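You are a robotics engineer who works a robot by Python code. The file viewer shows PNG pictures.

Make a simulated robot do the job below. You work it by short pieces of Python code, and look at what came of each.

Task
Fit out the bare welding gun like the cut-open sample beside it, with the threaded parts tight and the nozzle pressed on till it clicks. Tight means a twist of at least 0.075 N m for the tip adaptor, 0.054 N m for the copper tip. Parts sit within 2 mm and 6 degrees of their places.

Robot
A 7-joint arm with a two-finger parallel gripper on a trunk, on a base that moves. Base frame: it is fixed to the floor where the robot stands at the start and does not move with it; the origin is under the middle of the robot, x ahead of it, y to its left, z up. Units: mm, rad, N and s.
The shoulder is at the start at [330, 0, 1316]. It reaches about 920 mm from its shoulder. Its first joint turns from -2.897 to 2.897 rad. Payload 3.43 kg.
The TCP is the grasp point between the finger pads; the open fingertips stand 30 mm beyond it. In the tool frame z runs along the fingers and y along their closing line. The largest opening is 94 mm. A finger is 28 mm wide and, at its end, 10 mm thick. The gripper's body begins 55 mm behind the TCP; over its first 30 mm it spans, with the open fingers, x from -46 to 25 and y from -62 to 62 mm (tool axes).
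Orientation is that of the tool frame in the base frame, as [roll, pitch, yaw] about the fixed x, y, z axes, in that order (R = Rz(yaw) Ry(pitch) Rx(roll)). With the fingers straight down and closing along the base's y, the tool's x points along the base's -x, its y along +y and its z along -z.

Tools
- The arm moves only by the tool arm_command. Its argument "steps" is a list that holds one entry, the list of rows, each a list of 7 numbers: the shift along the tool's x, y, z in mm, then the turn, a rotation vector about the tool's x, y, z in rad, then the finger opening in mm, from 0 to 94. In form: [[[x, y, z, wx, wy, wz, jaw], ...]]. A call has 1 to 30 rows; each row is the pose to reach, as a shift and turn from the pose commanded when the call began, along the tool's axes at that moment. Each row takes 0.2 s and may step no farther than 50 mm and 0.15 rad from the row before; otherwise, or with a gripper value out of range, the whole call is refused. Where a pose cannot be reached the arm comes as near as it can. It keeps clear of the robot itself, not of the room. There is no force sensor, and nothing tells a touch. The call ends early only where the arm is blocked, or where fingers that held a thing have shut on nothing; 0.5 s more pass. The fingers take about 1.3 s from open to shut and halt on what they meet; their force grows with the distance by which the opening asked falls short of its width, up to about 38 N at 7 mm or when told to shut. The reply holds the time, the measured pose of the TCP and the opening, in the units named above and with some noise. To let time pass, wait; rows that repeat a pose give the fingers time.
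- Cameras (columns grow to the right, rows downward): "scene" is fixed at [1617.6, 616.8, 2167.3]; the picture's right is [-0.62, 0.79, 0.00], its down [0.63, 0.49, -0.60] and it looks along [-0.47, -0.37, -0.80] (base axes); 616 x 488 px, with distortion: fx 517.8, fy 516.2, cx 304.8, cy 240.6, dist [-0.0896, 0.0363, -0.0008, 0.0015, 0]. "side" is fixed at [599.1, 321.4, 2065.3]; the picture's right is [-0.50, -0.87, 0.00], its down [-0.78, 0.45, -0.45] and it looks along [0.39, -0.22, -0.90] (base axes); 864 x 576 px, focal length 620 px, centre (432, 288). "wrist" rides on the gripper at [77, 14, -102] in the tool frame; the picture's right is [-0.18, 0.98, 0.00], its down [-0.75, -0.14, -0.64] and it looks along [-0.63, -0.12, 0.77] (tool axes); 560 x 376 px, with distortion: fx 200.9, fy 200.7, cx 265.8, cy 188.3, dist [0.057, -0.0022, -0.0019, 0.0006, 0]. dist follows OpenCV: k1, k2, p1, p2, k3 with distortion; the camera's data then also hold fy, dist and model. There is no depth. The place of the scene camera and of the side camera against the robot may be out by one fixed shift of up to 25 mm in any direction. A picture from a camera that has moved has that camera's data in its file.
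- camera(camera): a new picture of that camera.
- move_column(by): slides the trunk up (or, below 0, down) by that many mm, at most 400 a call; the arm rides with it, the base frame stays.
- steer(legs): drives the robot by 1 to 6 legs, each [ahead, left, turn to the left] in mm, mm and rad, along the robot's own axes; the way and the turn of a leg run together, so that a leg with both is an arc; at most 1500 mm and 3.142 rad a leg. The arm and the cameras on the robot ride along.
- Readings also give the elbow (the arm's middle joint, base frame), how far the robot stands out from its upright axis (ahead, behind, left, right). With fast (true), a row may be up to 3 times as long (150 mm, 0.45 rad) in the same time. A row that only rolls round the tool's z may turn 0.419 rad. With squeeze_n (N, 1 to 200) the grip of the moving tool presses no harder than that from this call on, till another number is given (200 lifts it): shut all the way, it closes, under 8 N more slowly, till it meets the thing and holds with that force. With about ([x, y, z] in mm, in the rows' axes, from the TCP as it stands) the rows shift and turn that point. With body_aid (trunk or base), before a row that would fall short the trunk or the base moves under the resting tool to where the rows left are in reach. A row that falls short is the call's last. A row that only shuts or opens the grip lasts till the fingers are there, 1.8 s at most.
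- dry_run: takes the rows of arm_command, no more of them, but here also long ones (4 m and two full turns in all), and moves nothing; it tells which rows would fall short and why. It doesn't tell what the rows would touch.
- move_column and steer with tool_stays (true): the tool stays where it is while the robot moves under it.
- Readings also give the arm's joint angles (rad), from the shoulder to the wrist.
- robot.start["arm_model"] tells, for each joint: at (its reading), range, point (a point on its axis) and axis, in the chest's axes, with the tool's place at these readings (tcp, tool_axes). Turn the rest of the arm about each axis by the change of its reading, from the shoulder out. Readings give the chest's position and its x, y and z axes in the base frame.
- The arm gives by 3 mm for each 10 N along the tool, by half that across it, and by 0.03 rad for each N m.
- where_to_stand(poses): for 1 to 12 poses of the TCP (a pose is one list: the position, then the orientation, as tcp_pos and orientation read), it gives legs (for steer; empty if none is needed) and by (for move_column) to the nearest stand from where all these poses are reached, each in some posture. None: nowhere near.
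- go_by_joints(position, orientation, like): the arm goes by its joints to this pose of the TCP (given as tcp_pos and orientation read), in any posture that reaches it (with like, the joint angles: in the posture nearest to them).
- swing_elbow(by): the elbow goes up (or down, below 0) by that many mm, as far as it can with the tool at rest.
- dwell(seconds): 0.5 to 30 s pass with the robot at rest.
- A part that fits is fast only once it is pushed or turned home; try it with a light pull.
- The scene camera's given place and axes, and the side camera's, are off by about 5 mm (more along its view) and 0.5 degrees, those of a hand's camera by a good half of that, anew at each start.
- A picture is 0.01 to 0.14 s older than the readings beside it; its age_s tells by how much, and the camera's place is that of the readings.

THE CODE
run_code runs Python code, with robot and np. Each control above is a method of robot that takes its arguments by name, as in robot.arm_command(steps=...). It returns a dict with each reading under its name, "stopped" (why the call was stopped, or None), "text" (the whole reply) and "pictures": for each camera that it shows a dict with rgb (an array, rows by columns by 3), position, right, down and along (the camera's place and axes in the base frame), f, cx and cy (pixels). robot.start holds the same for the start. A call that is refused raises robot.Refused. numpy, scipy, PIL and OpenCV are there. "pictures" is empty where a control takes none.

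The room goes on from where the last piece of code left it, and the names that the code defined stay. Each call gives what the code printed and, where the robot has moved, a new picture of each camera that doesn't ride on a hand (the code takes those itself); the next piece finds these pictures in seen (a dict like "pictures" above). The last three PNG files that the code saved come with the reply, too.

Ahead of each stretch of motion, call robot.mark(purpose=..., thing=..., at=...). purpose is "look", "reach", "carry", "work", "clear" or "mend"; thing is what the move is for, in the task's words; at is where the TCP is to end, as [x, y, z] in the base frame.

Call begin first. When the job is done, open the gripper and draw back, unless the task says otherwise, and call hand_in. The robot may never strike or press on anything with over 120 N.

Request:
begin()

```text
The code runs in /workdir/runs/start0.
time_s: 0.0
tcp_pos: [517.2, -234.4, 1240.7]
orientation: [3.141, 0.0, 3.141]
gripper_width: 94.1
joint angles: [-0.232, 1.817, 1.312, 2.213, -1.922, -1.623, -2.023]
elbow: [686.0, 46.9, 1414.8]
trunk travel left (down, up): [-511.0, 99.0]
robot x, y, heading: [-2.3, 2.2, 0.0]
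stands out: [764.0, 450.0, 290.0, 306.0]
chest position: [330.8, -0.6, 1316.4]
chest axes: [[1.0, 0.0, -0.0002], [0.0, 1.0, 0.0], [0.0002, 0.0, 1.0]]
at 0 s; pictures: scene, side
```

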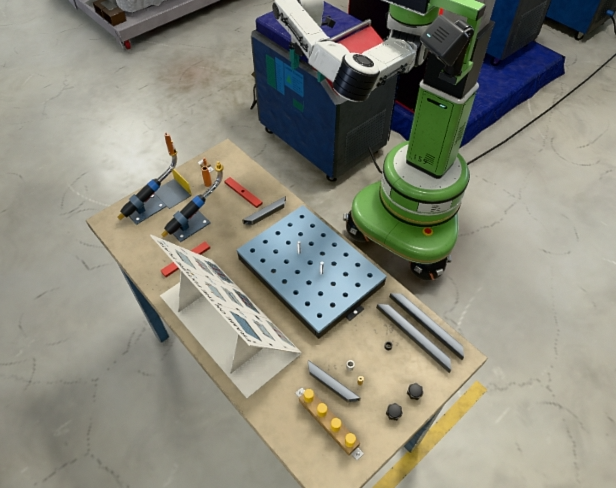

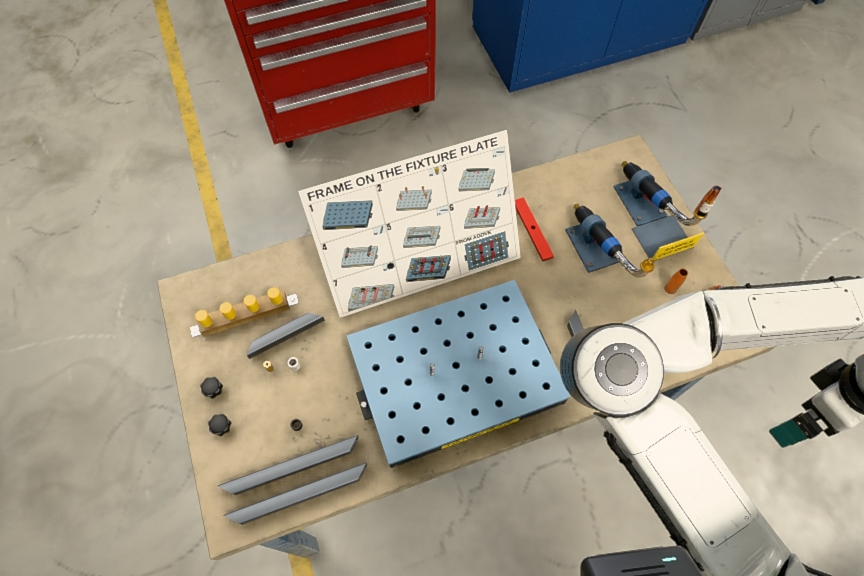

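```python
import numpy as np, cv2, json
from PIL import Image
s=robot.start
print({k:(v if k not in('pictures',) else None) for k,v in s.items()})
for k,p in s['pictures'].items():
    print(k,{a:b for a,b in p.items() if a!='rgb'})
def crop(p,box,sc,name):
    im=Image.fromarray(p['rgb'] if isinstance(p,dict) else p).crop(box)
    im=im.resize((im.width*sc,im.height*sc),Image.BICUBIC); im.save(name)
crop(s['pictures']['scene'],(100,115,300,285),6,'a.png')
crop(s['pictures']['side'],(550,140,760,330),6,'b.png')
w=robot.camera(camera='wrist')
print(w.keys()); p=w['pictures']['wrist'];print({a:b for a,b in p.items() if a!='rgb'})
crop(p,(0,0,560,376),2,'c.png')
```

```text
{'stopped': None, 'text': 'time_s: 0.0\ntcp_pos: [517.2, -234.4, 1240.7]\norientation: [3.141, 0.0, 3.141]\ngripper_width: 94.1\njoint angles: [-0.232, 1.817, 1.312, 2.213, -1.922, -1.623, -2.023]\nelbow: [686.0, 46.9, 1414.8]\ntrunk travel left (down, up): [-511.0, 99.0]\nrobot x, y, heading: [-2.3, 2.2, 0.0]\nstands out: [764.0, 450.0, 290.0, 306.0]\nchest position: [330.8, -0.6, 1316.4]\nchest axes: [[1.0, 0.0, -0.0002], [0.0, 1.0, 0.0], [0.0002, 0.0, 1.0]]', 'time_s': 0.0, 'tcp_pos': [517.2, -234.4, 1240.7], 'orientation': [3.141, 0.0, 3.141], 'gripper_width': 94.1, 'joint angles': [-0.232, 1.817, 1.312, 2.213, -1.922, -1.623, -2.023], 'elbow': [686.0, 46.9, 1414.8], 'trunk travel left (down, up)': [-511.0, 99.0], 'robot x, y, heading': [-2.3, 2.2, 0.0], 'stands out': [764.0, 450.0, 290.0, 306.0], 'chest position': [330.8, -0.6, 1316.4], 'chest axes': [[1.0, 0.0, -0.0002], [0.0, 1.0, 0.0], [0.0002, 0.0, 1.0]], 'pictures': None, 'arm_model': {'at': [-0.23248, 1.81636, 1.31249, 2.21343, -1.92143, -1.62333, -2.02231], 'range': [[-2.86234, 2.86234], [-1.15192, 2.16421], [-2.56563, 2.56563], [0.03491, 2.56563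], [-2.86234, 2.86234], [-2.00713, 2.00713], [-3.00197, 3.00197]], 'point': [[-0.3, 0.0, 100.3], [-0.3, 0.0, 0.3], [104.8, 24.9, 27.4], [356.0, 47.1, 99.8], [342.1, -62.3, 118.2], [186.5, -235.1, 130.0], [186.5, -235.1, 60.0]], 'axis': [[0.0002, 0.0, -1.0], [0.2305, -0.9731, 0.0], [0.9438, 0.2235, 0.2433], [0.2877, -0.1943, -0.9378], [-0.4357, -0.8986, 0.0526], [-0.8998, 0.4363, -0.0001], [0.0001, 0.0, -1.0]], 'slides': [False, False, False, False, False, False, False], 'tcp': [186.6, -235.1, -75.0], 'tool_axes': [[-1.0, -0.0001, -0.0001], [-0.0001, 1.0, 0.0], [0.0001, 0.0, -1.0]]}}
scene {'position': array([1617.6,  616.8, 2167.3]), 'right': array([-0.6183,  0.7859,  0.    ]), 'down': array([ 0.6267,  0.4931, -0.6034]), 'along': array([-0.4742, -0.3731, -0.7975]), 'f': 517.8, 'cx': 304.8, 'cy': 240.6, 'fy': 516.2, 'dist': array([-0.0896,  0.0363, -0.0008,  0.0015,  0.    ]), 'model': 'radial', 'age_s': 0.09}
wrist {'position': array([ 440. , -220.6, 1342.9]), 'right': array([ 0.1832,  0.983 , -0.001 ]), 'down': array([ 0.7548, -0.14  ,  0.6409]), 'along': array([ 0.6299, -0.1181, -0.7677]), 'f': 200.9, 'cx': 265.8, 'cy': 188.3, 'fy': 200.7, 'dist': array([ 0.057 , -0.0022, -0.0019,  0.0006,  0.    ]), 'model': 'radial', 'age_s': 0.034}
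side {'position': array([ 599.1,  321.4, 2065.3]), 'right': array([-0.5004, -0.8658,  0.    ]), 'down': array([-0.7751,  0.448 , -0.4455]), 'along': array([ 0.3858, -0.223 , -0.8953]), 'f': 620.0, 'cx': 432.0, 'cy': 288.0, 'age_s': 0.112}
dict_keys(['stopped', 'text', 'taken', 'pictures'])
{'position': array([ 440. , -220.6, 1342.9]), 'right': array([ 0.1832,  0.983 , -0.001 ]), 'down': array([ 0.7548, -0.14  ,  0.6409]), 'along': array([ 0.6299, -0.1181, -0.7677]), 'f': 200.9, 'cx': 265.8, 'cy': 188.3, 'fy': 200.7, 'dist': array([ 0.057 , -0.0022, -0.0019,  0.0006,  0.    ]), 'model': 'radial', 'age_s': 0.034}
at 0 s; pictures: a.png, b.png, c.png
```

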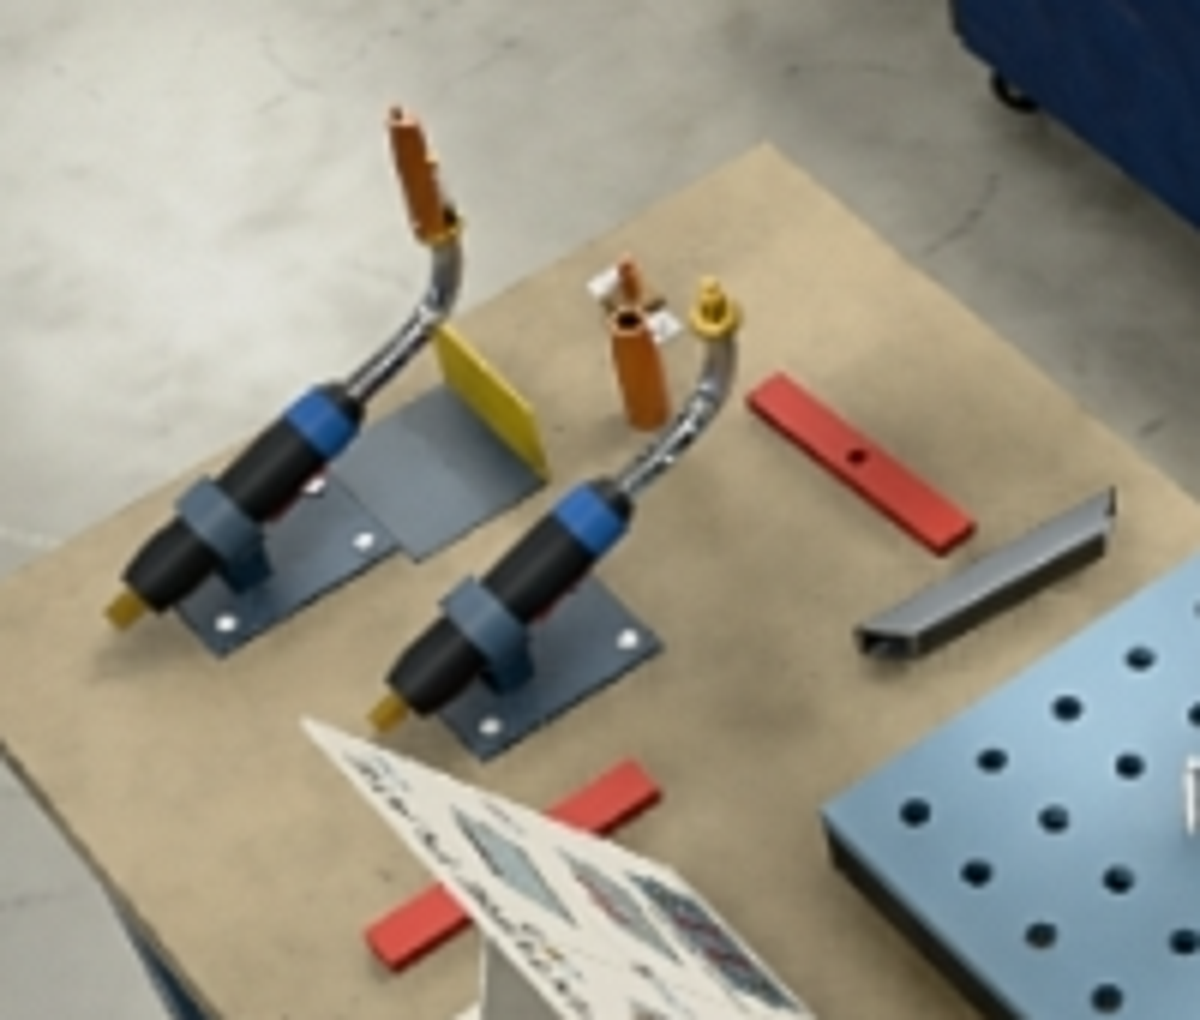

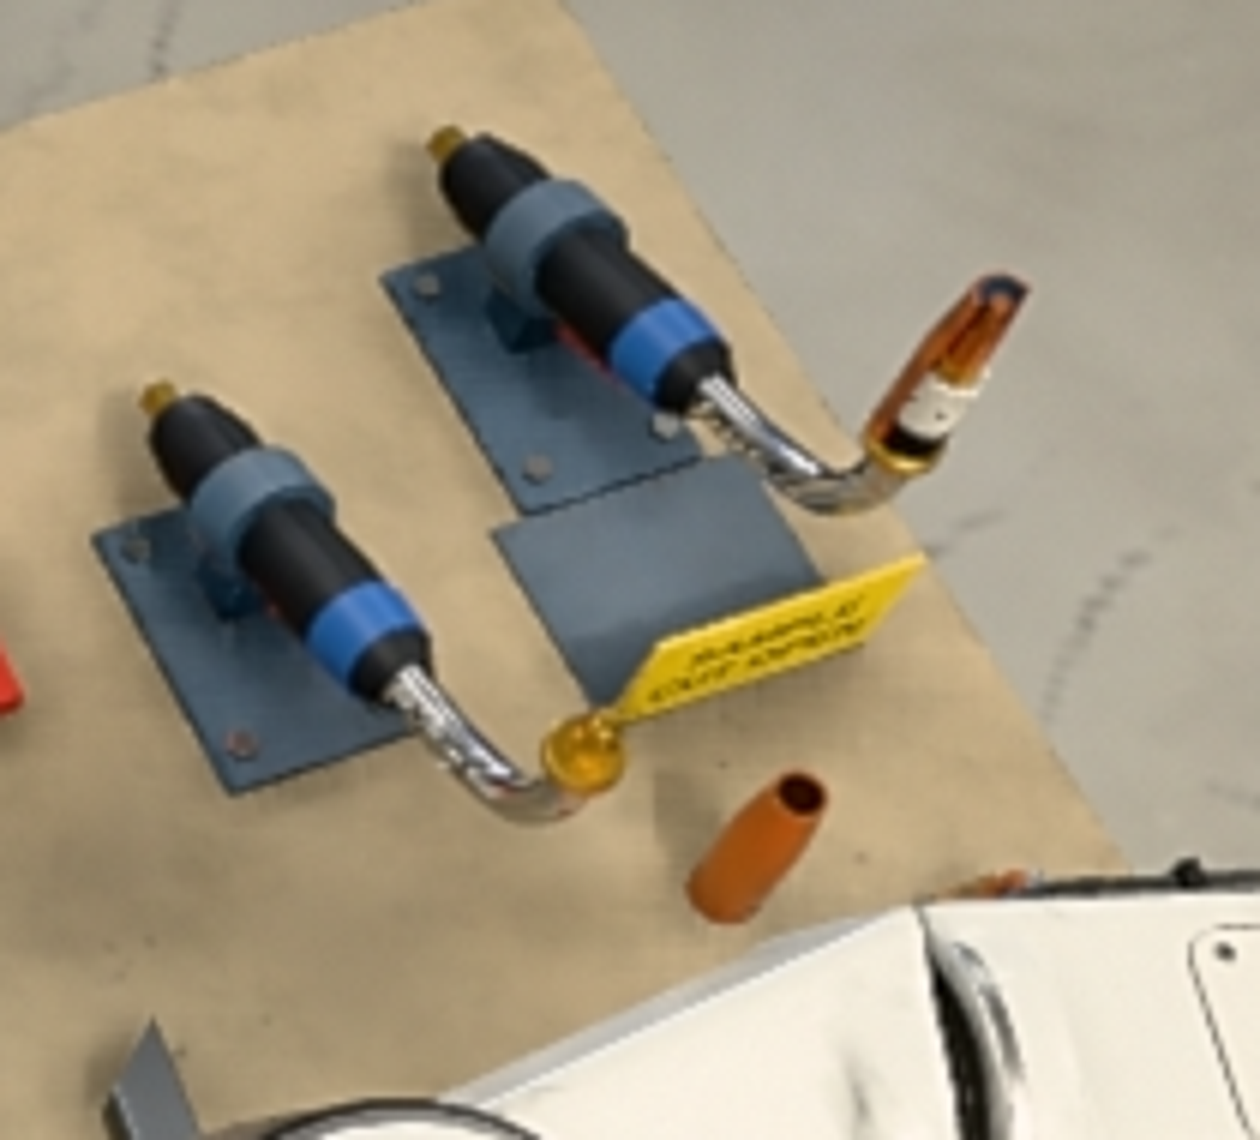

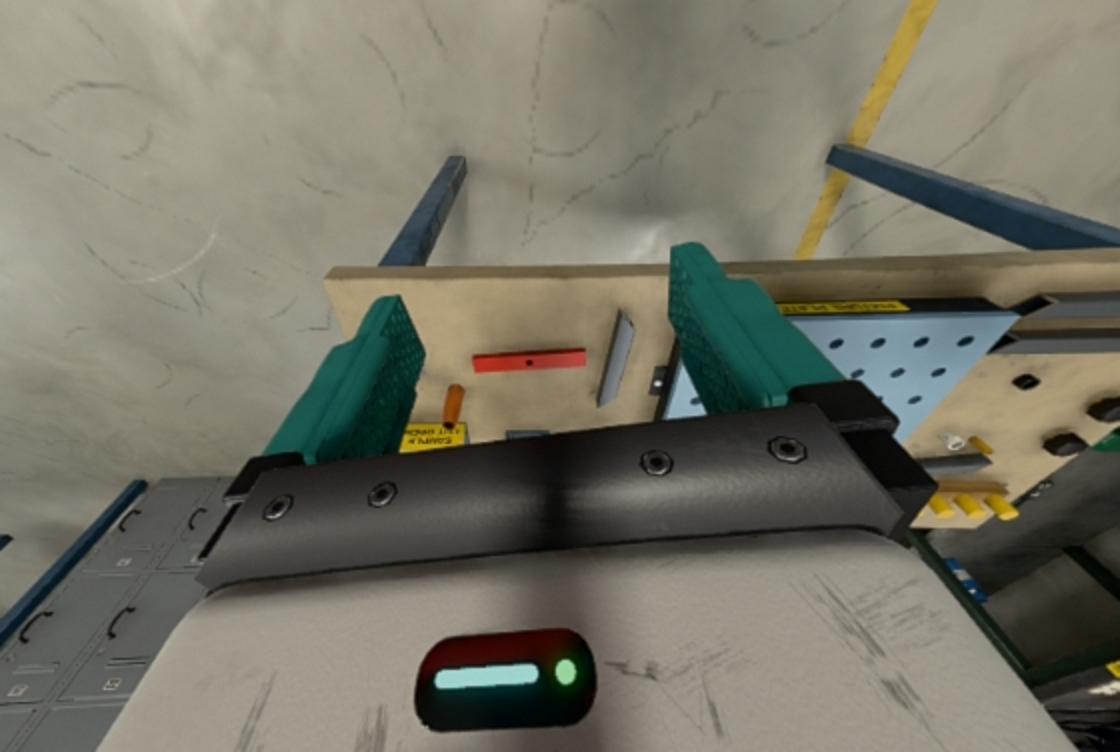

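```python
def grab(cam,n=1):
    ps=[robot.camera(camera=cam)['pictures'][cam] for i in range(n)]
    p=dict(ps[-1]); p['rgb']=np.mean([q['rgb'].astype(float) for q in ps],0).round().astype(np.uint8)
    for k in('position','right','down','along'): p[k]=np.mean([q[k] for q in ps],0)
    return p
SC=grab('scene',8); SD=grab('side',8); W0=grab('wrist',6)
def crop(p,box,sc,name=None,grid=0):
    im=Image.fromarray(p['rgb'] if isinstance(p,dict) else p).crop(box)
    im=im.resize((im.width*sc,im.height*sc),Image.LANCZOS)
    if grid:
        from PIL import ImageDraw
        d=ImageDraw.Draw(im)
        for x in range(box[0],box[2]):
            if x%grid==0: d.line([((x-box[0]+.5)*sc,0),((x-box[0]+.5)*sc,8)],fill=(255,0,0)); d.text(((x-box[0]+.5)*sc+2,8),str(x),fill=(255,0,0))
        for y in range(box[1],box[3]):
            if y%grid==0: d.line([(0,(y-box[1]+.5)*sc),(8,(y-box[1]+.5)*sc)],fill=(255,0,0)); d.text((9,(y-box[1]+.5)*sc-5),str(y),fill=(255,0,0))
    if name: im.save(name)
    return im
def mont(ims,name):
    W=sum(i.width for i in ims);H=max(i.height for i in ims)
    m=Image.new('RGB',(W,H));x=0
    for i in ims: m.paste(i,(x,0));x+=i.width
    m.save(name)
mont([crop(SD,(685,178,730,228),16,grid=10),crop(SD,(632,248,697,298),16,grid=10)],'a.png')
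mont([crop(SD,(255,350,315,440),10,grid=10),crop(SC,(335,332,405,402),12,grid=10)],'b.png')
mont([crop(SC,(155,125,235,200),14,grid=10)],'c.png')
```

```text
at 0 s; pictures: a.png, b.png, c.png
```

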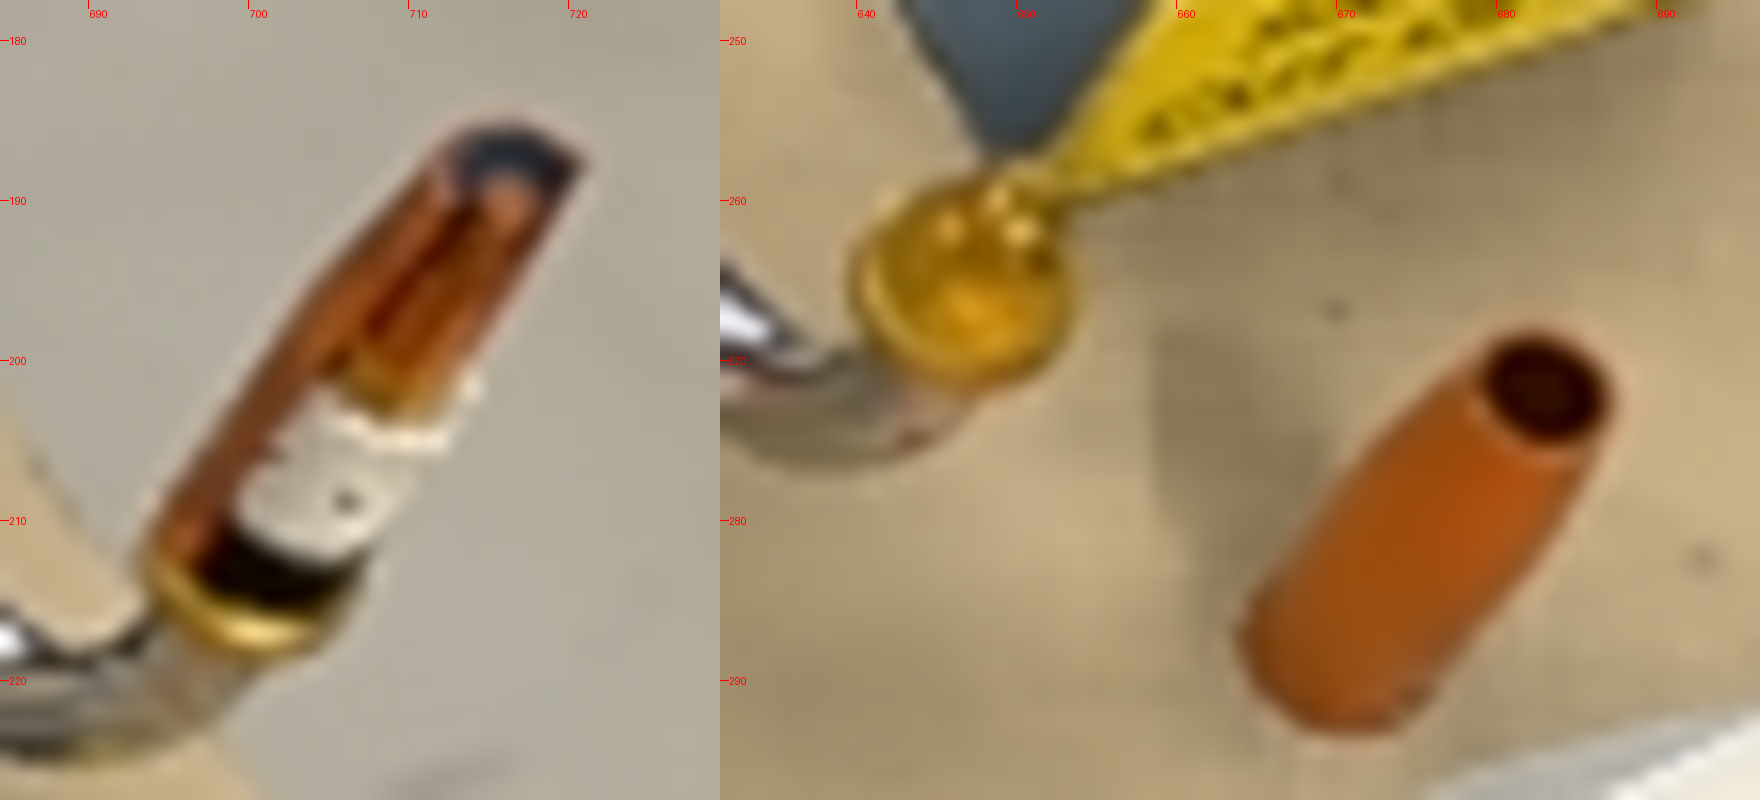

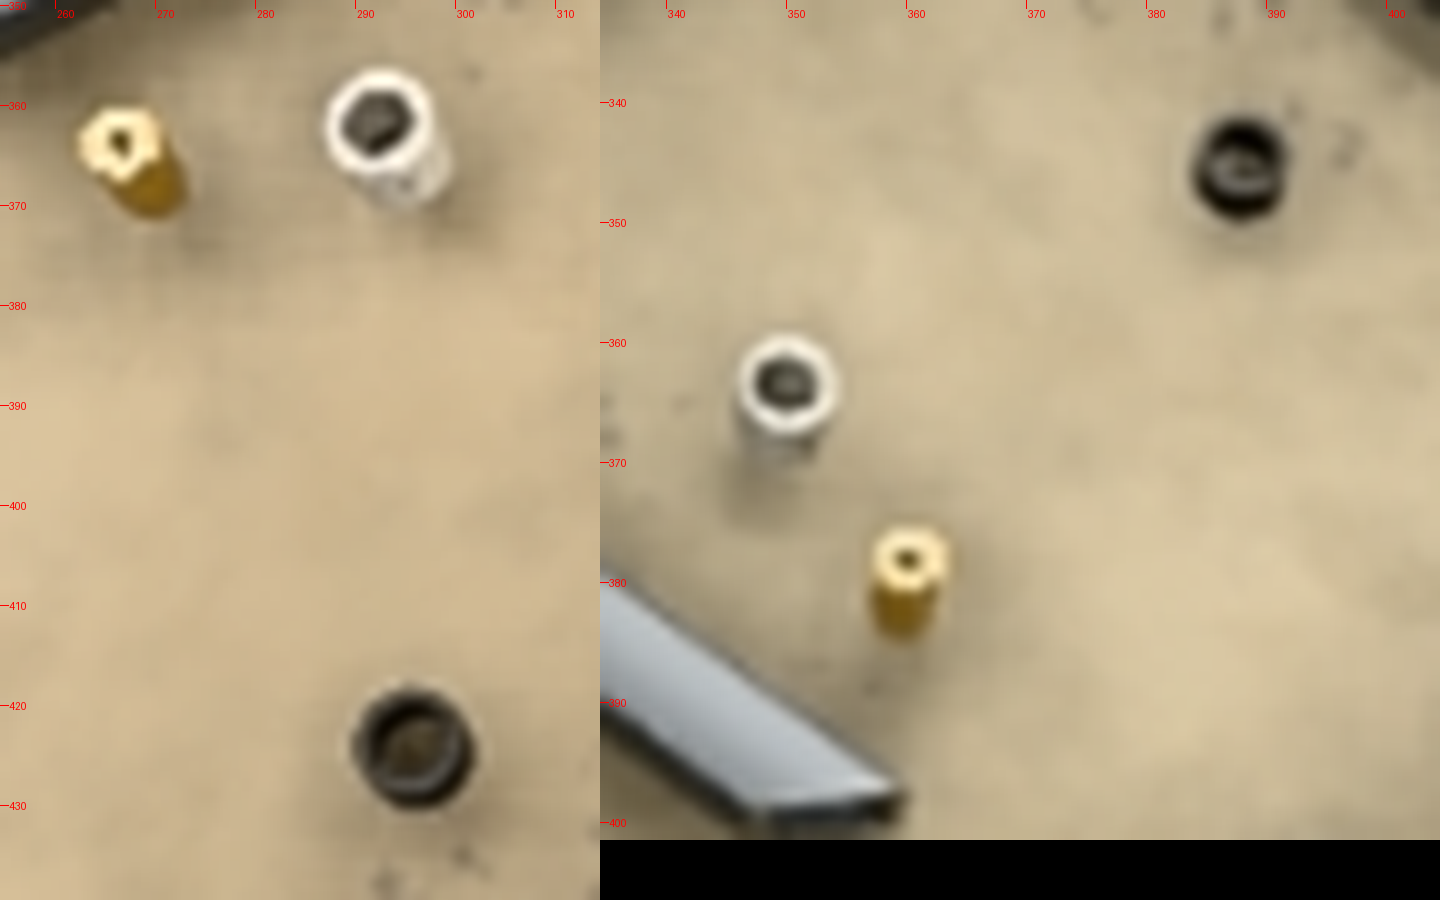

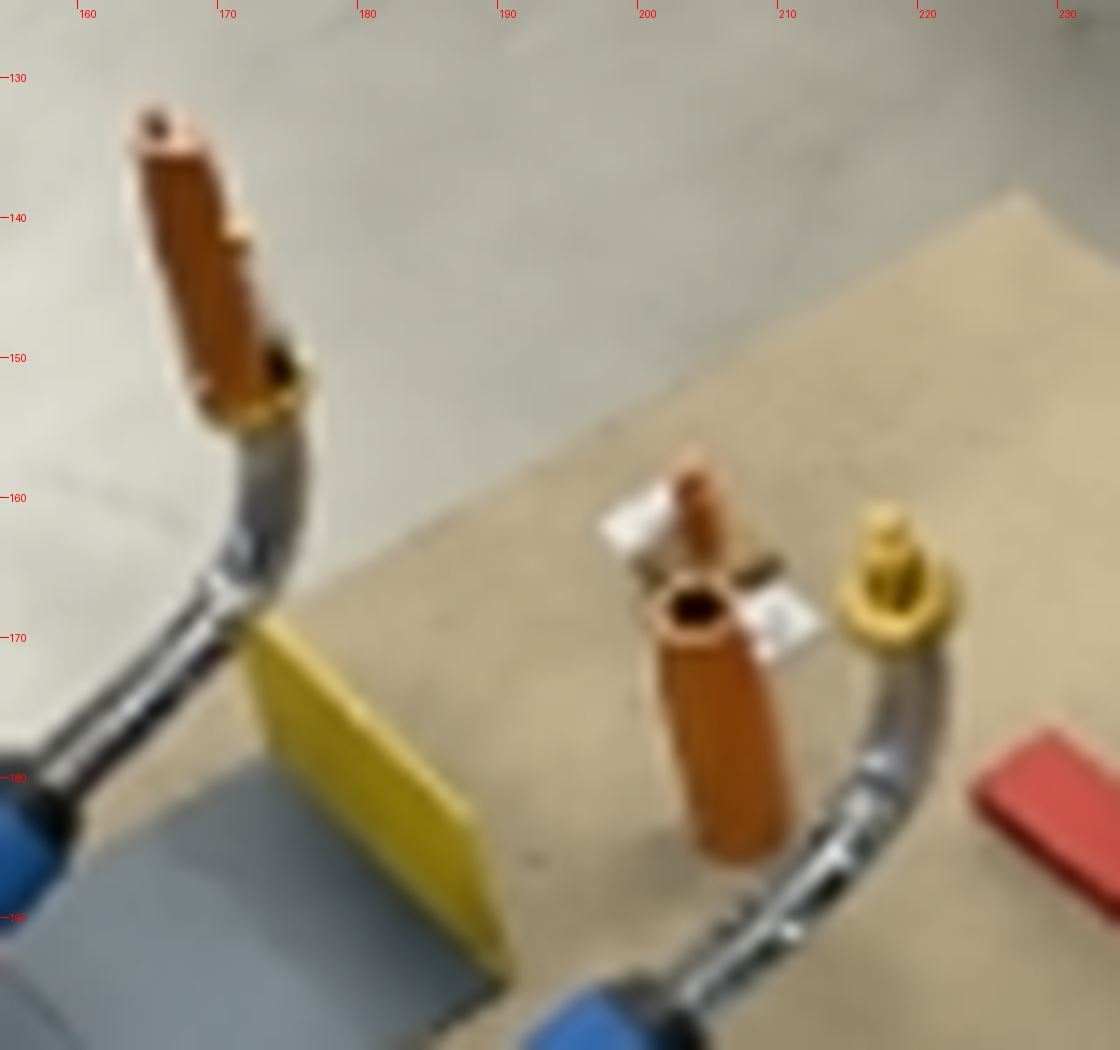

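```python
from scipy.spatial.transform import Rotation as Rot
from scipy.optimize import least_squares
def Kd(p):
    return np.array([[p['f'],0,p['cx']],[0,p.get('fy',p['f']),p['cy']],[0,0,1.]]), np.array(p.get('dist',np.zeros(5)),float)
def Rc(p):
    M=np.array([p['right'],p['down'],p['along']]).T
    u,_,vt=np.linalg.svd(M); return u@vt
def ray(p,uv):
    K,d=Kd(p)
    x=cv2.undistortPointsIter(np.array([[uv]],float),K,d,None,None,(3,50,1e-9))[0,0]
    v=Rc(p)@np.array([x[0],x[1],1]); return np.array(p['position'],float),v/np.linalg.norm(v)
def proj(p,X):
    K,d=Kd(p); X=np.atleast_2d(np.array(X,float))
    c=(X-p['position'])@Rc(p)
    return cv2.projectPoints(c,np.zeros(3),np.zeros(3),K,d)[0][:,0]
def tri(*obs):
    A=np.zeros((3,3));b=np.zeros(3);rs=[ray(p,uv) for p,uv in obs]
    for o,v in rs:
        M=np.eye(3)-np.outer(v,v);A+=M;b+=M@o
    X=np.linalg.solve(A,b)
    return X.round(1),[round(np.linalg.norm(np.cross(X-o,v)),1) for o,v in rs]
def onz(p,uv,z):
    o,v=ray(p,uv); return o+v*(z-o[2])/v[2]
np.set_printoptions(suppress=True,precision=3,linewidth=160)
pts={'adaptor top':((360.2,378),(266.5,363.6)),'diff top':((350.1,363.4),(292.3,361.7)),'ring top':((388,345),(295.8,423.6)),
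'nozzle top':((204.1,167.8),(683,271.8)),'stud top':((217.7,162.3),(649.8,261.2)),'flange':((218.6,167),(646.7,265)),'sample top':((166.5,134.3),(716,188.5)),
'table c1':((227.3,138),None),'table c2':((86,221),(639,135)),'tc3':((487,359),(212,559)),'plate':((237.5,250),(514.5,281)),'plate2':((320,333),(347,335)),'plate3':((385,278),(388,464))}
for k,(a,b) in pts.items():
    if b: print(k,tri((SC,a),(SD,b)))
mont([crop(W0,(150,120,360,240),8,grid=10)],'a.png')
mont([crop(W0,(420,130,560,280),8,grid=10)],'b.png')
```

```text
adaptor top (array([1123. ,  404. ,  890.9]), [np.float64(5.1), np.float64(5.1)])
diff top (array([1103.4,  358.2,  884.8]), [np.float64(5.4), np.float64(5.4)])
ring top (array([989.9, 405.6, 870.8]), [np.float64(5.9), np.float64(5.9)])
nozzle top (array([ 856.1, -416.3,  942.5]), [np.float64(5.0), np.float64(5.0)])
stud top (array([ 880.2, -308.1, 1049.8]), [np.float64(3.5), np.float64(3.5)])
flange (array([ 881.3, -307.7, 1031.7]), [np.float64(4.7), np.float64(4.7)])
sample top (array([ 924.6, -477.6, 1105.4]), [np.float64(5.2), np.float64(5.2)])
table c2 (array([1224.8, -625.1,  860.3]), [np.float64(7.0), np.float64(7.0)])
tc3 (array([848.2, 641.2, 847.8]), [np.float64(7.0), np.float64(7.0)])
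plate (array([1022.6, -117.2,  908.8]), [np.float64(7.0), np.float64(7.0)])
plate2 (array([1090. ,  242.9,  905.3]), [np.float64(9.6), np.float64(9.6)])
plate3 (array([827.5, 287.1, 898.6]), [np.float64(5.1), np.float64(5.1)])
at 0 s; pictures: a.png, b.png
```

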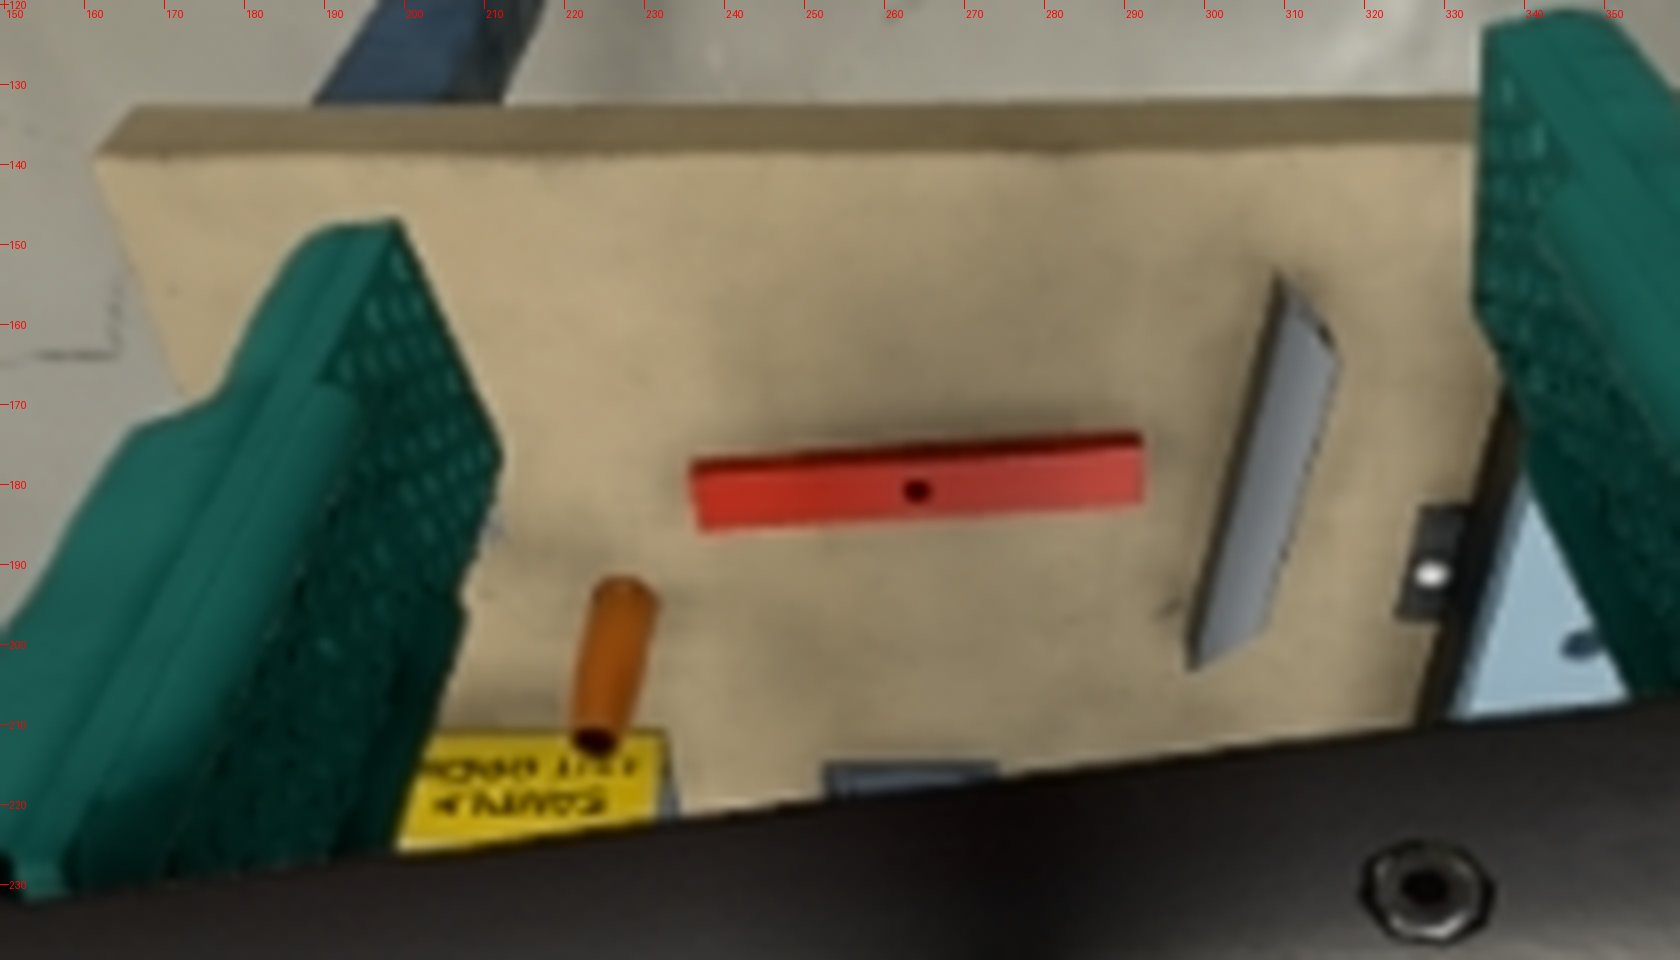

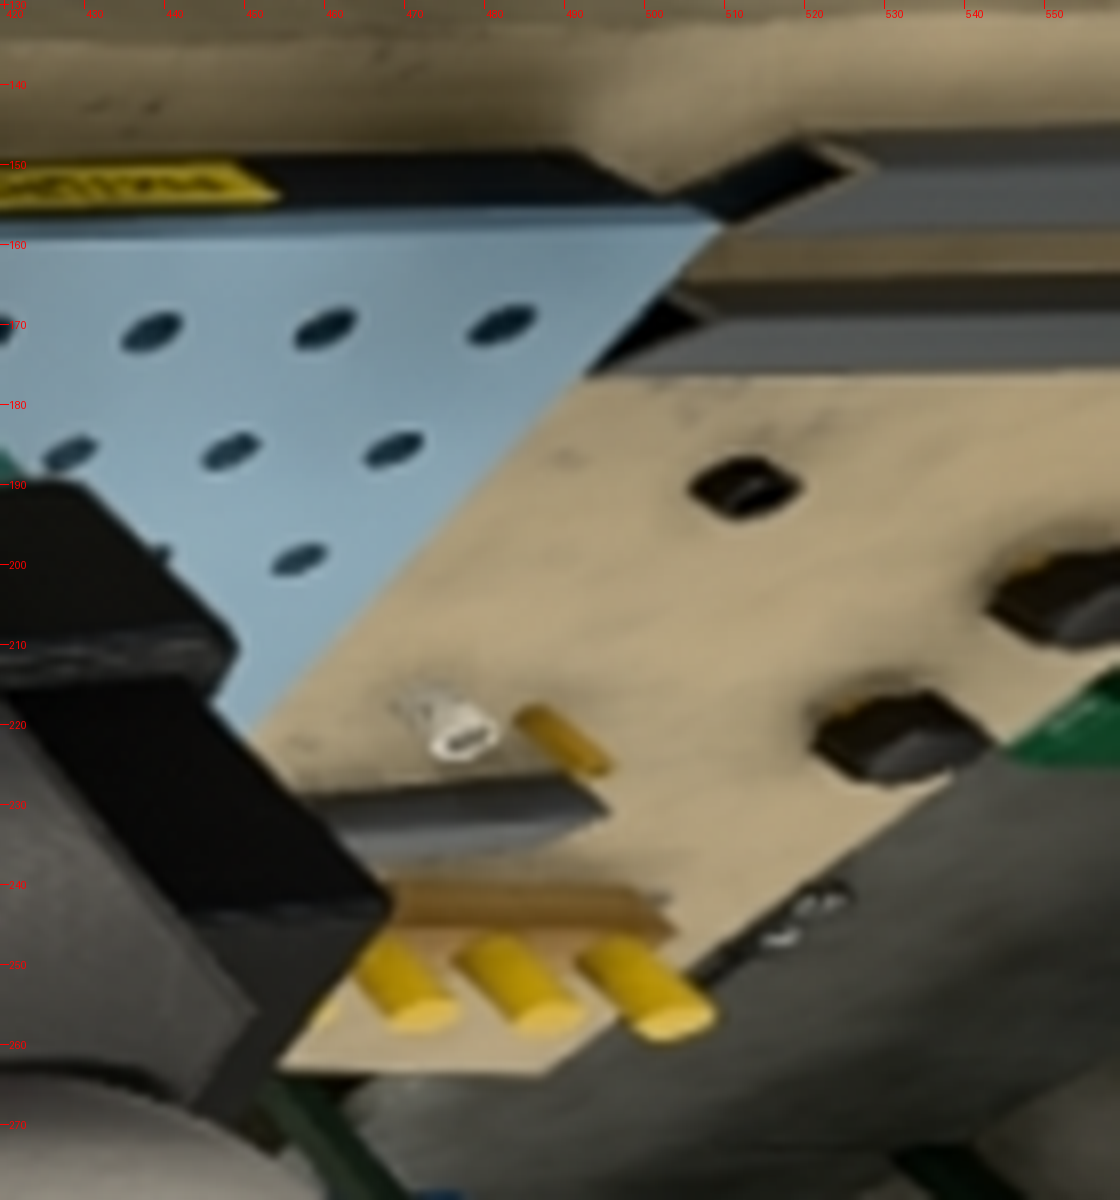

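```python
from scipy import ndimage as ni
def darkblobs(p,poly,thr):
    g=p['rgb'].astype(float).mean(2); m=np.zeros(g.shape,np.uint8); cv2.fillPoly(m,[np.array(poly,np.int32)],1)
    bg=ni.grey_closing(g,size=15); d=(bg-g)/bg
    l,n=ni.label((d>thr)&(m>0)); out=[]
    for i in range(1,n+1):
        k=l==i
        if k.sum()>6:
            k2=ni.binary_dilation(k); w=np.clip(d,0,0.6)*k2; c=ni.center_of_mass(w); out.append((c[1],c[0],k.sum()))
    return np.array(out)
hs=darkblobs(SC,[(241,251),(302,209),(382,278),(320,329)],.35)
hd=darkblobs(SD,[(351,337),(513,285),(564,397),(391,460)],.35)
hw=darkblobs(W0,[(392,162),(503,160),(462,204),(445,204),(425,189),(410,189)],.35)
print(len(hs),len(hd),len(hw))
A=np.array([onz(SC,h[:2],904) for h in hs]);B=np.array([onz(SD,h[:2],904) for h in hd]);C=np.array([onz(W0,h[:2],904) for h in hw])
print(np.c_[B,hd[:,2]]);print(np.c_[C,hw])
print('corner',onz(SC,(227.3,138),858),onz(W0,(161.3,138.7),858))
print('noz',tri((SC,(204.1,167.8)),(W0,(223.8,212))),tri((SD,(683,271.8)),(W0,(223.8,212))))
print('board',tri((SC,(151,236)),(SD,(507,130))),tri((SC,(238,336)),(SD,(298.5,190))),tri((SC,(302,352)),(SD,(340,317))))
```

```text
34 35 8
[[1002.407  -87.617  904.      38.   ]
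 [1010.998  -38.5    904.      39.   ]
 [1019.438   10.632  904.      40.   ]
 [ 953.039  -79.057  904.      39.   ]
 [1028.02    59.551  904.      41.   ]
 [ 961.728  -29.906  904.      44.   ]
 [1036.515  108.719  904.      40.   ]
 [ 970.165   19.188  904.      43.   ]
 [1045.065  157.843  904.      44.   ]
 [ 903.792  -70.322  904.      42.   ]
 [ 978.717   68.214  904.      44.   ]
 [1053.791  206.969  904.      44.   ]
 [ 912.417  -21.345  904.      42.   ]
 [ 987.348  117.258  904.      43.   ]
 [ 927.579   24.076  904.      22.   ]
 [ 995.942  166.405  904.      44.   ]
 [ 854.696  -61.877  904.      44.   ]
 [ 929.673   76.668  904.      44.   ]
 [1004.392  215.42   904.      44.   ]
 [ 944.656  125.178  904.      18.   ]
 [ 863.301  -12.638  904.      45.   ]
 [ 871.766   36.318  904.      52.   ]
 [ 946.63   174.917  904.      45.   ]
 [ 805.693  -53.083  904.      50.   ]
 [ 880.501   85.381  904.      48.   ]
 [ 955.248  224.077  904.      49.   ]
 [ 814.09    -3.99   904.      48.   ]
 [ 888.878  134.421  904.      47.   ]
 [ 822.715   44.992  904.      48.   ]
 [ 897.344  183.431  904.      50.   ]
 [ 831.329   93.897  904.      49.   ]
 [ 905.981  232.659  904.      52.   ]
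 [ 839.79   142.952  904.      51.   ]
 [ 848.372  192.066  904.      52.   ]
 [ 856.871  241.154  904.      54.   ]]
[[842.109 256.612 904.    482.335 170.159  28.   ]
 [825.159 157.139 904.    438.594 171.088  25.   ]
 [833.736 206.96  904.    460.205 170.664  26.   ]
 [816.51  107.733 904.    417.689 171.439  22.   ]
 [883.108 198.254 904.    448.372 185.991  21.   ]
 [891.661 247.638 904.    468.786 185.739  21.   ]
 [874.903 148.286 904.    428.136 186.36   19.   ]
 [941.311 238.575 904.    456.912 199.503  19.   ]]
corner [ 638.224 -524.429  858.   ] [ 625.875 -528.997  858.   ]
noz (array([ 847.7, -423.4,  927.8]), [np.float64(0.9), np.float64(0.9)]) (array([ 862.2, -434.2,  916.9]), [np.float64(4.2), np.float64(4.2)])
board (array([1227.5, -204.5, 1119.1]), [np.float64(8.0), np.float64(8.0)]) (array([1300.4,  190.7, 1132.6]), [np.float64(9.7), np.float64(9.7)]) (array([1150.3,  231.8,  868.9]), [np.float64(6.6), np.float64(6.6)])
at 0 s; pictures: none, as the robot has not moved
```

```python
def gidx(P,o):
    a=np.radians(-9.9);R=np.array([[np.cos(a),-np.sin(a)],[np.sin(a),np.cos(a)]])
    g=(P[:,:2]-o)@R/50; return g
gB=gidx(B,np.array([805.7,-53.1])); 
gC=gidx(C,np.array([805.7-14.7,-53.1+15]))
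gA=gidx(A,np.array([805.7,-53.1])); off=np.median(gA-np.round(gA),0); print(off); gA-=off
def sel(g,h,t): k=np.abs(g-np.round(g)).max(1)<t; return np.round(g[k]),h[k,:2]
G=[sel(gA,hs,.08),sel(gB,hd,.05),sel(gC,hw,.1)]; print([len(g[0]) for g in G])
def adj(p,d):
    q=dict(p);q['position']=p['position']+d[:3];M=Rot.from_rotvec(d[3:]).as_matrix()@Rc(p)
    q['right'],q['down'],q['along']=M.T;return q
obs={'adaptor':[(360.2,378),(266.5,363.6),None],'diff':[(350.1,363.4),(292.3,361.7),(477.7,222)],'ring':[(388,345),(295.8,423.6),(514,191.8)],
'nozzle':[(204.1,167.8),(683,271.8),(223.8,212)],'stud':[(217.7,162.3),(649.8,261.2),None],'flange':[(218.6,167),(646.7,265),None],'sample':[(166.5,134.3),(716,188.5),None],
'c1':[(227.3,138),None,(161.3,138.7)],'c2':[(86,221),(639,135),None],'c3':[(487,359),(212,559),None],'redhole':[(242.4,190.5),None,(264.1,180.8)]}
names=list(obs)
X0=np.array([tri(*[(c,o) for c,o in zip((SC,SD,W0),obs[n]) if o])[0] for n in names])
def res(x):
    sh=x[:3];d=x[3:21].reshape(3,6).copy();r=[sh/14,d[:2,:3].ravel()/4,d[:2,3:].ravel()/.006,d[2,:3]/2,d[2,3:]/.004]
    d[:2,:3]+=sh;cs=[adj(c,e) for c,e in zip((SC,SD,W0),d)]
    o=x[21:24];a=x[24];R=np.array([[np.cos(a),-np.sin(a)],[np.sin(a),np.cos(a)]])
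    for c,(g,h) in zip(cs,G):
        P=np.c_[g*50@R.T,np.zeros(len(g))]+o; r.append((proj(c,P)-h).ravel()/.15)
    X=x[25:].reshape(-1,3)
    for n,P in zip(names,X):
        for c,o in zip(cs,obs[n]):
            if o: r.append((proj(c,P)[0]-o)/.6)
    z=[X[names.index(n),2] for n in('c1','c2','c3')]; r.append(np.diff(z)/.5)
    return np.concatenate(r)
sol=least_squares(res,np.r_[np.zeros(21),800,-50,900,-.173,X0.ravel()],x_scale='jac')
x=sol.x;print(sol.cost,x[:3],x[3:21].reshape(3,6),x[21:25])
for n,P in zip(names,x[25:].reshape(-1,3)):print(n,P)
d=x[3:21].reshape(3,6).copy();d[:2,:3]+=x[:3];dSC,dSD=d[0],d[1];SCa=adj(SC,dSC);SDa=adj(SD,dSD)
PT=dict(zip(names,x[25:].reshape(-1,3)))
print('tip',[onz(SCa,(204,157.5),PT['c1'][2]+h) for h in(35,45,55)])
```

```text
[-0.211  0.151]
[33, 33, 8]
14.445224840043467 [-9.588  9.005  9.964] [[-1.708 -1.028 -0.315 -0.003 -0.004  0.004]
 [ 0.925  1.763  1.128  0.001  0.007 -0.001]
 [ 0.196 -0.184 -0.203  0.    -0.003 -0.001]] [789.552 -43.318 908.362  -0.173]
adaptor [1111.927  410.516  889.432]
diff [1092.573  364.026  881.465]
ring [978.002 411.956 869.753]
nozzle [ 843.899 -421.855  934.879]
stud [ 868.737 -309.505 1046.013]
flange [ 869.867 -309.731 1027.769]
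sample [ 913.993 -482.232 1102.399]
c1 [ 628.739 -533.686  851.793]
c2 [1217.277 -633.514  851.655]
c3 [835.149 647.966 851.509]
redhole [ 800.385 -293.715  870.426]
tip [array([ 777.127, -500.552,  886.793]), array([ 783.554, -491.829,  896.793]), array([ 789.981, -483.107,  906.793])]
at 0 s; pictures: none, as the robot has not moved
```

```python
am=robot.start['arm_model'];q0=np.array(am['at']);rng=np.array(am['range']);PP=np.array(am['point']);AX=np.array(am['axis']);AX/=np.linalg.norm(AX,axis=1)[:,None]
def fk(q,allp=False):
    R=np.eye(3);t=np.zeros(3);pts=[]
    for i in range(7):
        pts.append(R@PP[i]+t)
        r=Rot.from_rotvec(AX[i]*(q[i]-q0[i])).as_matrix(); t=t+R@(PP[i]-r@PP[i]);R=R@r
    o=(R@np.array(am['tcp'])+t,R@np.array(am['tool_axes']).T)
    return o+(np.array(pts),) if allp else o
print(np.linalg.norm(PP[3]-PP[1]),np.linalg.norm(PP[5]-PP[3]))
for q4 in (0.04,.3,.5,.8,1.0,1.5):
    q=q0.copy();q[3]=q4;p=fk(q,1)[2];print(q4,np.linalg.norm(p[5]-p[1]))
dn=[np.pi,0,np.pi]
poses=[[1112,410,890]+dn,[1092,364,888]+dn,[978,412,886]+dn,[869,-310,1060]+dn,[869,-310,1200]+dn,[844,-422,920]+dn,[785,-490,905]+dn]
print(robot.where_to_stand(poses=poses)['text'])
crop(SC,(330,120,500,300),5,'a.png',grid=10)
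for uv in[(352,200),(348,215),(355,237),(400,262),(435,280)]: print(uv,onz(SCa,uv,200),onz(SCa,uv,50))
```

```text
372.91869086973907 330.57394029172957
0.04 703.0855907198127
0.3 696.7492873346823
0.5 683.9005151811305
0.8 651.9428880322171
1.0 622.4974284596293
1.5 522.700255160961
legs: [[450.0, 0.0, 0.0]]
by: 0.0
(352, 200) [  90.449 -281.362  200.   ] [ -24.565 -350.115   50.   ]
(348, 215) [ 184.28  -239.414  200.   ] [  76.385 -304.984   50.   ]
(355, 237) [ 276.002 -132.626  200.   ] [ 175.066 -190.093   50.   ]
(400, 262) [266.805 116.286 200.   ] [165.171  77.705  50.   ]
(435, 280) [253.11  295.236 200.   ] [150.437 270.232  50.   ]
at 0 s; pictures: scene, side, a.png
```

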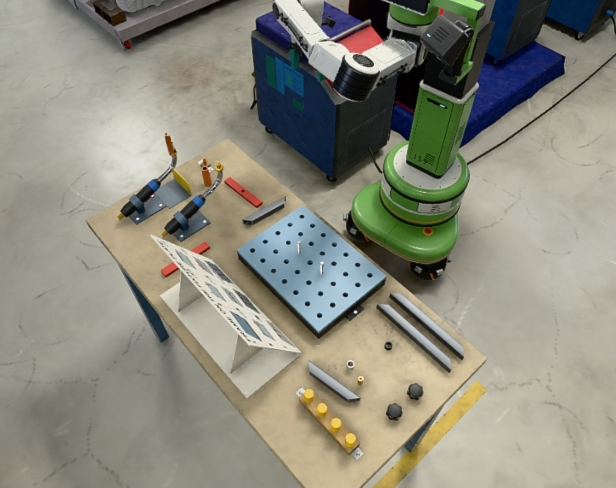

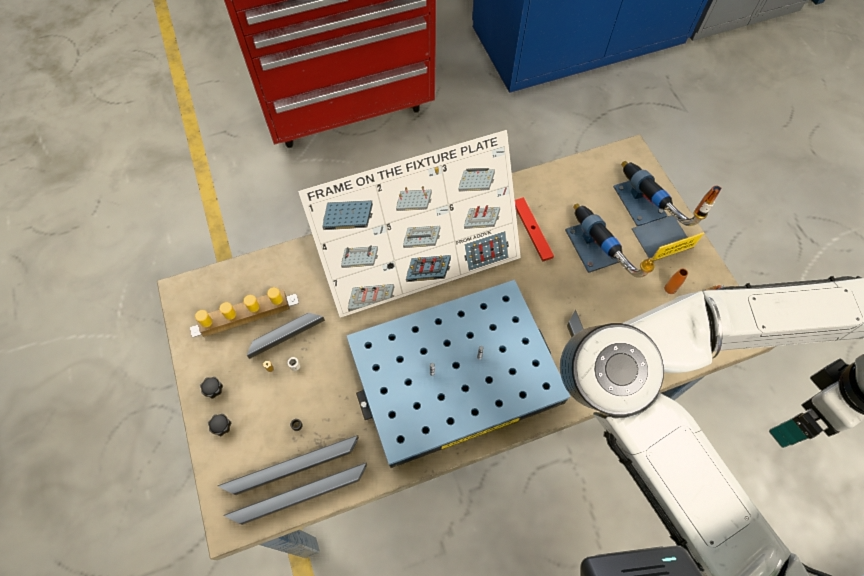

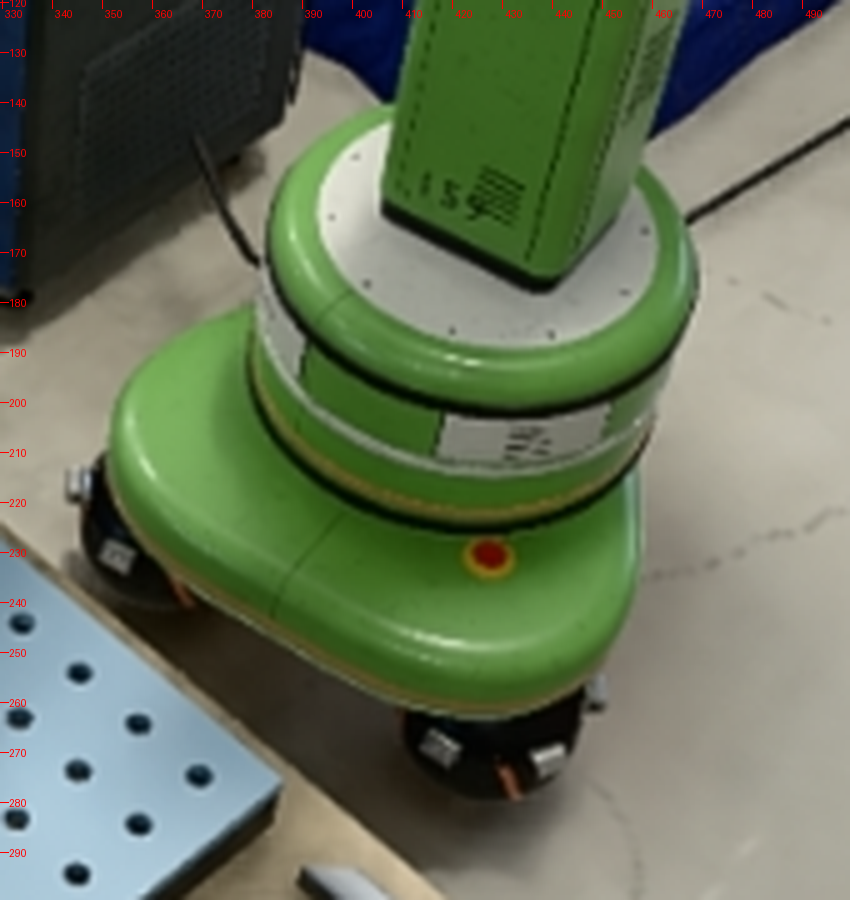

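```python
robot.mark(purpose='reach',thing='insulator ring',at=[807,-184,1240])
r=robot.steer(legs=[[290,50,0]]);print(r['text'])
ps=[robot.camera(camera='wrist') for i in range(4)]
print(ps[0]['text'],ps[0]['taken'])
for q in ps: print(q['pictures']['wrist']['position'],q['pictures']['wrist']['along'])
W1=grab('wrist',6);crop(W1,(0,0,560,376),3,'a.png',grid=20)
```

```text
time_s: 3.3
tcp_pos: [804.4, -185.6, 1240.1]
orientation: [3.141, 0.0, 3.139]
gripper_width: 94.1
joint angles: [-0.232, 1.817, 1.312, 2.213, -1.922, -1.623, -2.023]
elbow: [973.0, 95.9, 1416.2]
trunk travel left (down, up): [-511.0, 99.0]
robot x, y, heading: [287.0, 52.6, -0.001]
stands out: [764.0, 450.0, 310.0, 312.0]
chest position: [617.5, 49.2, 1316.0]
chest axes: [[1.0, -0.0015, -0.0001], [0.0015, 1.0, 0.0], [0.0001, 0.0, 1.0]]
taken 
[ 727.1 -170.8 1342.7] [ 0.63  -0.119 -0.767]
[ 727.1 -170.8 1342.7] [ 0.63  -0.119 -0.767]
[ 727.1 -170.8 1342.7] [ 0.63  -0.119 -0.767]
[ 727.1 -170.8 1342.7] [ 0.63  -0.119 -0.767]
at 3 s; pictures: scene, side, a.png
```

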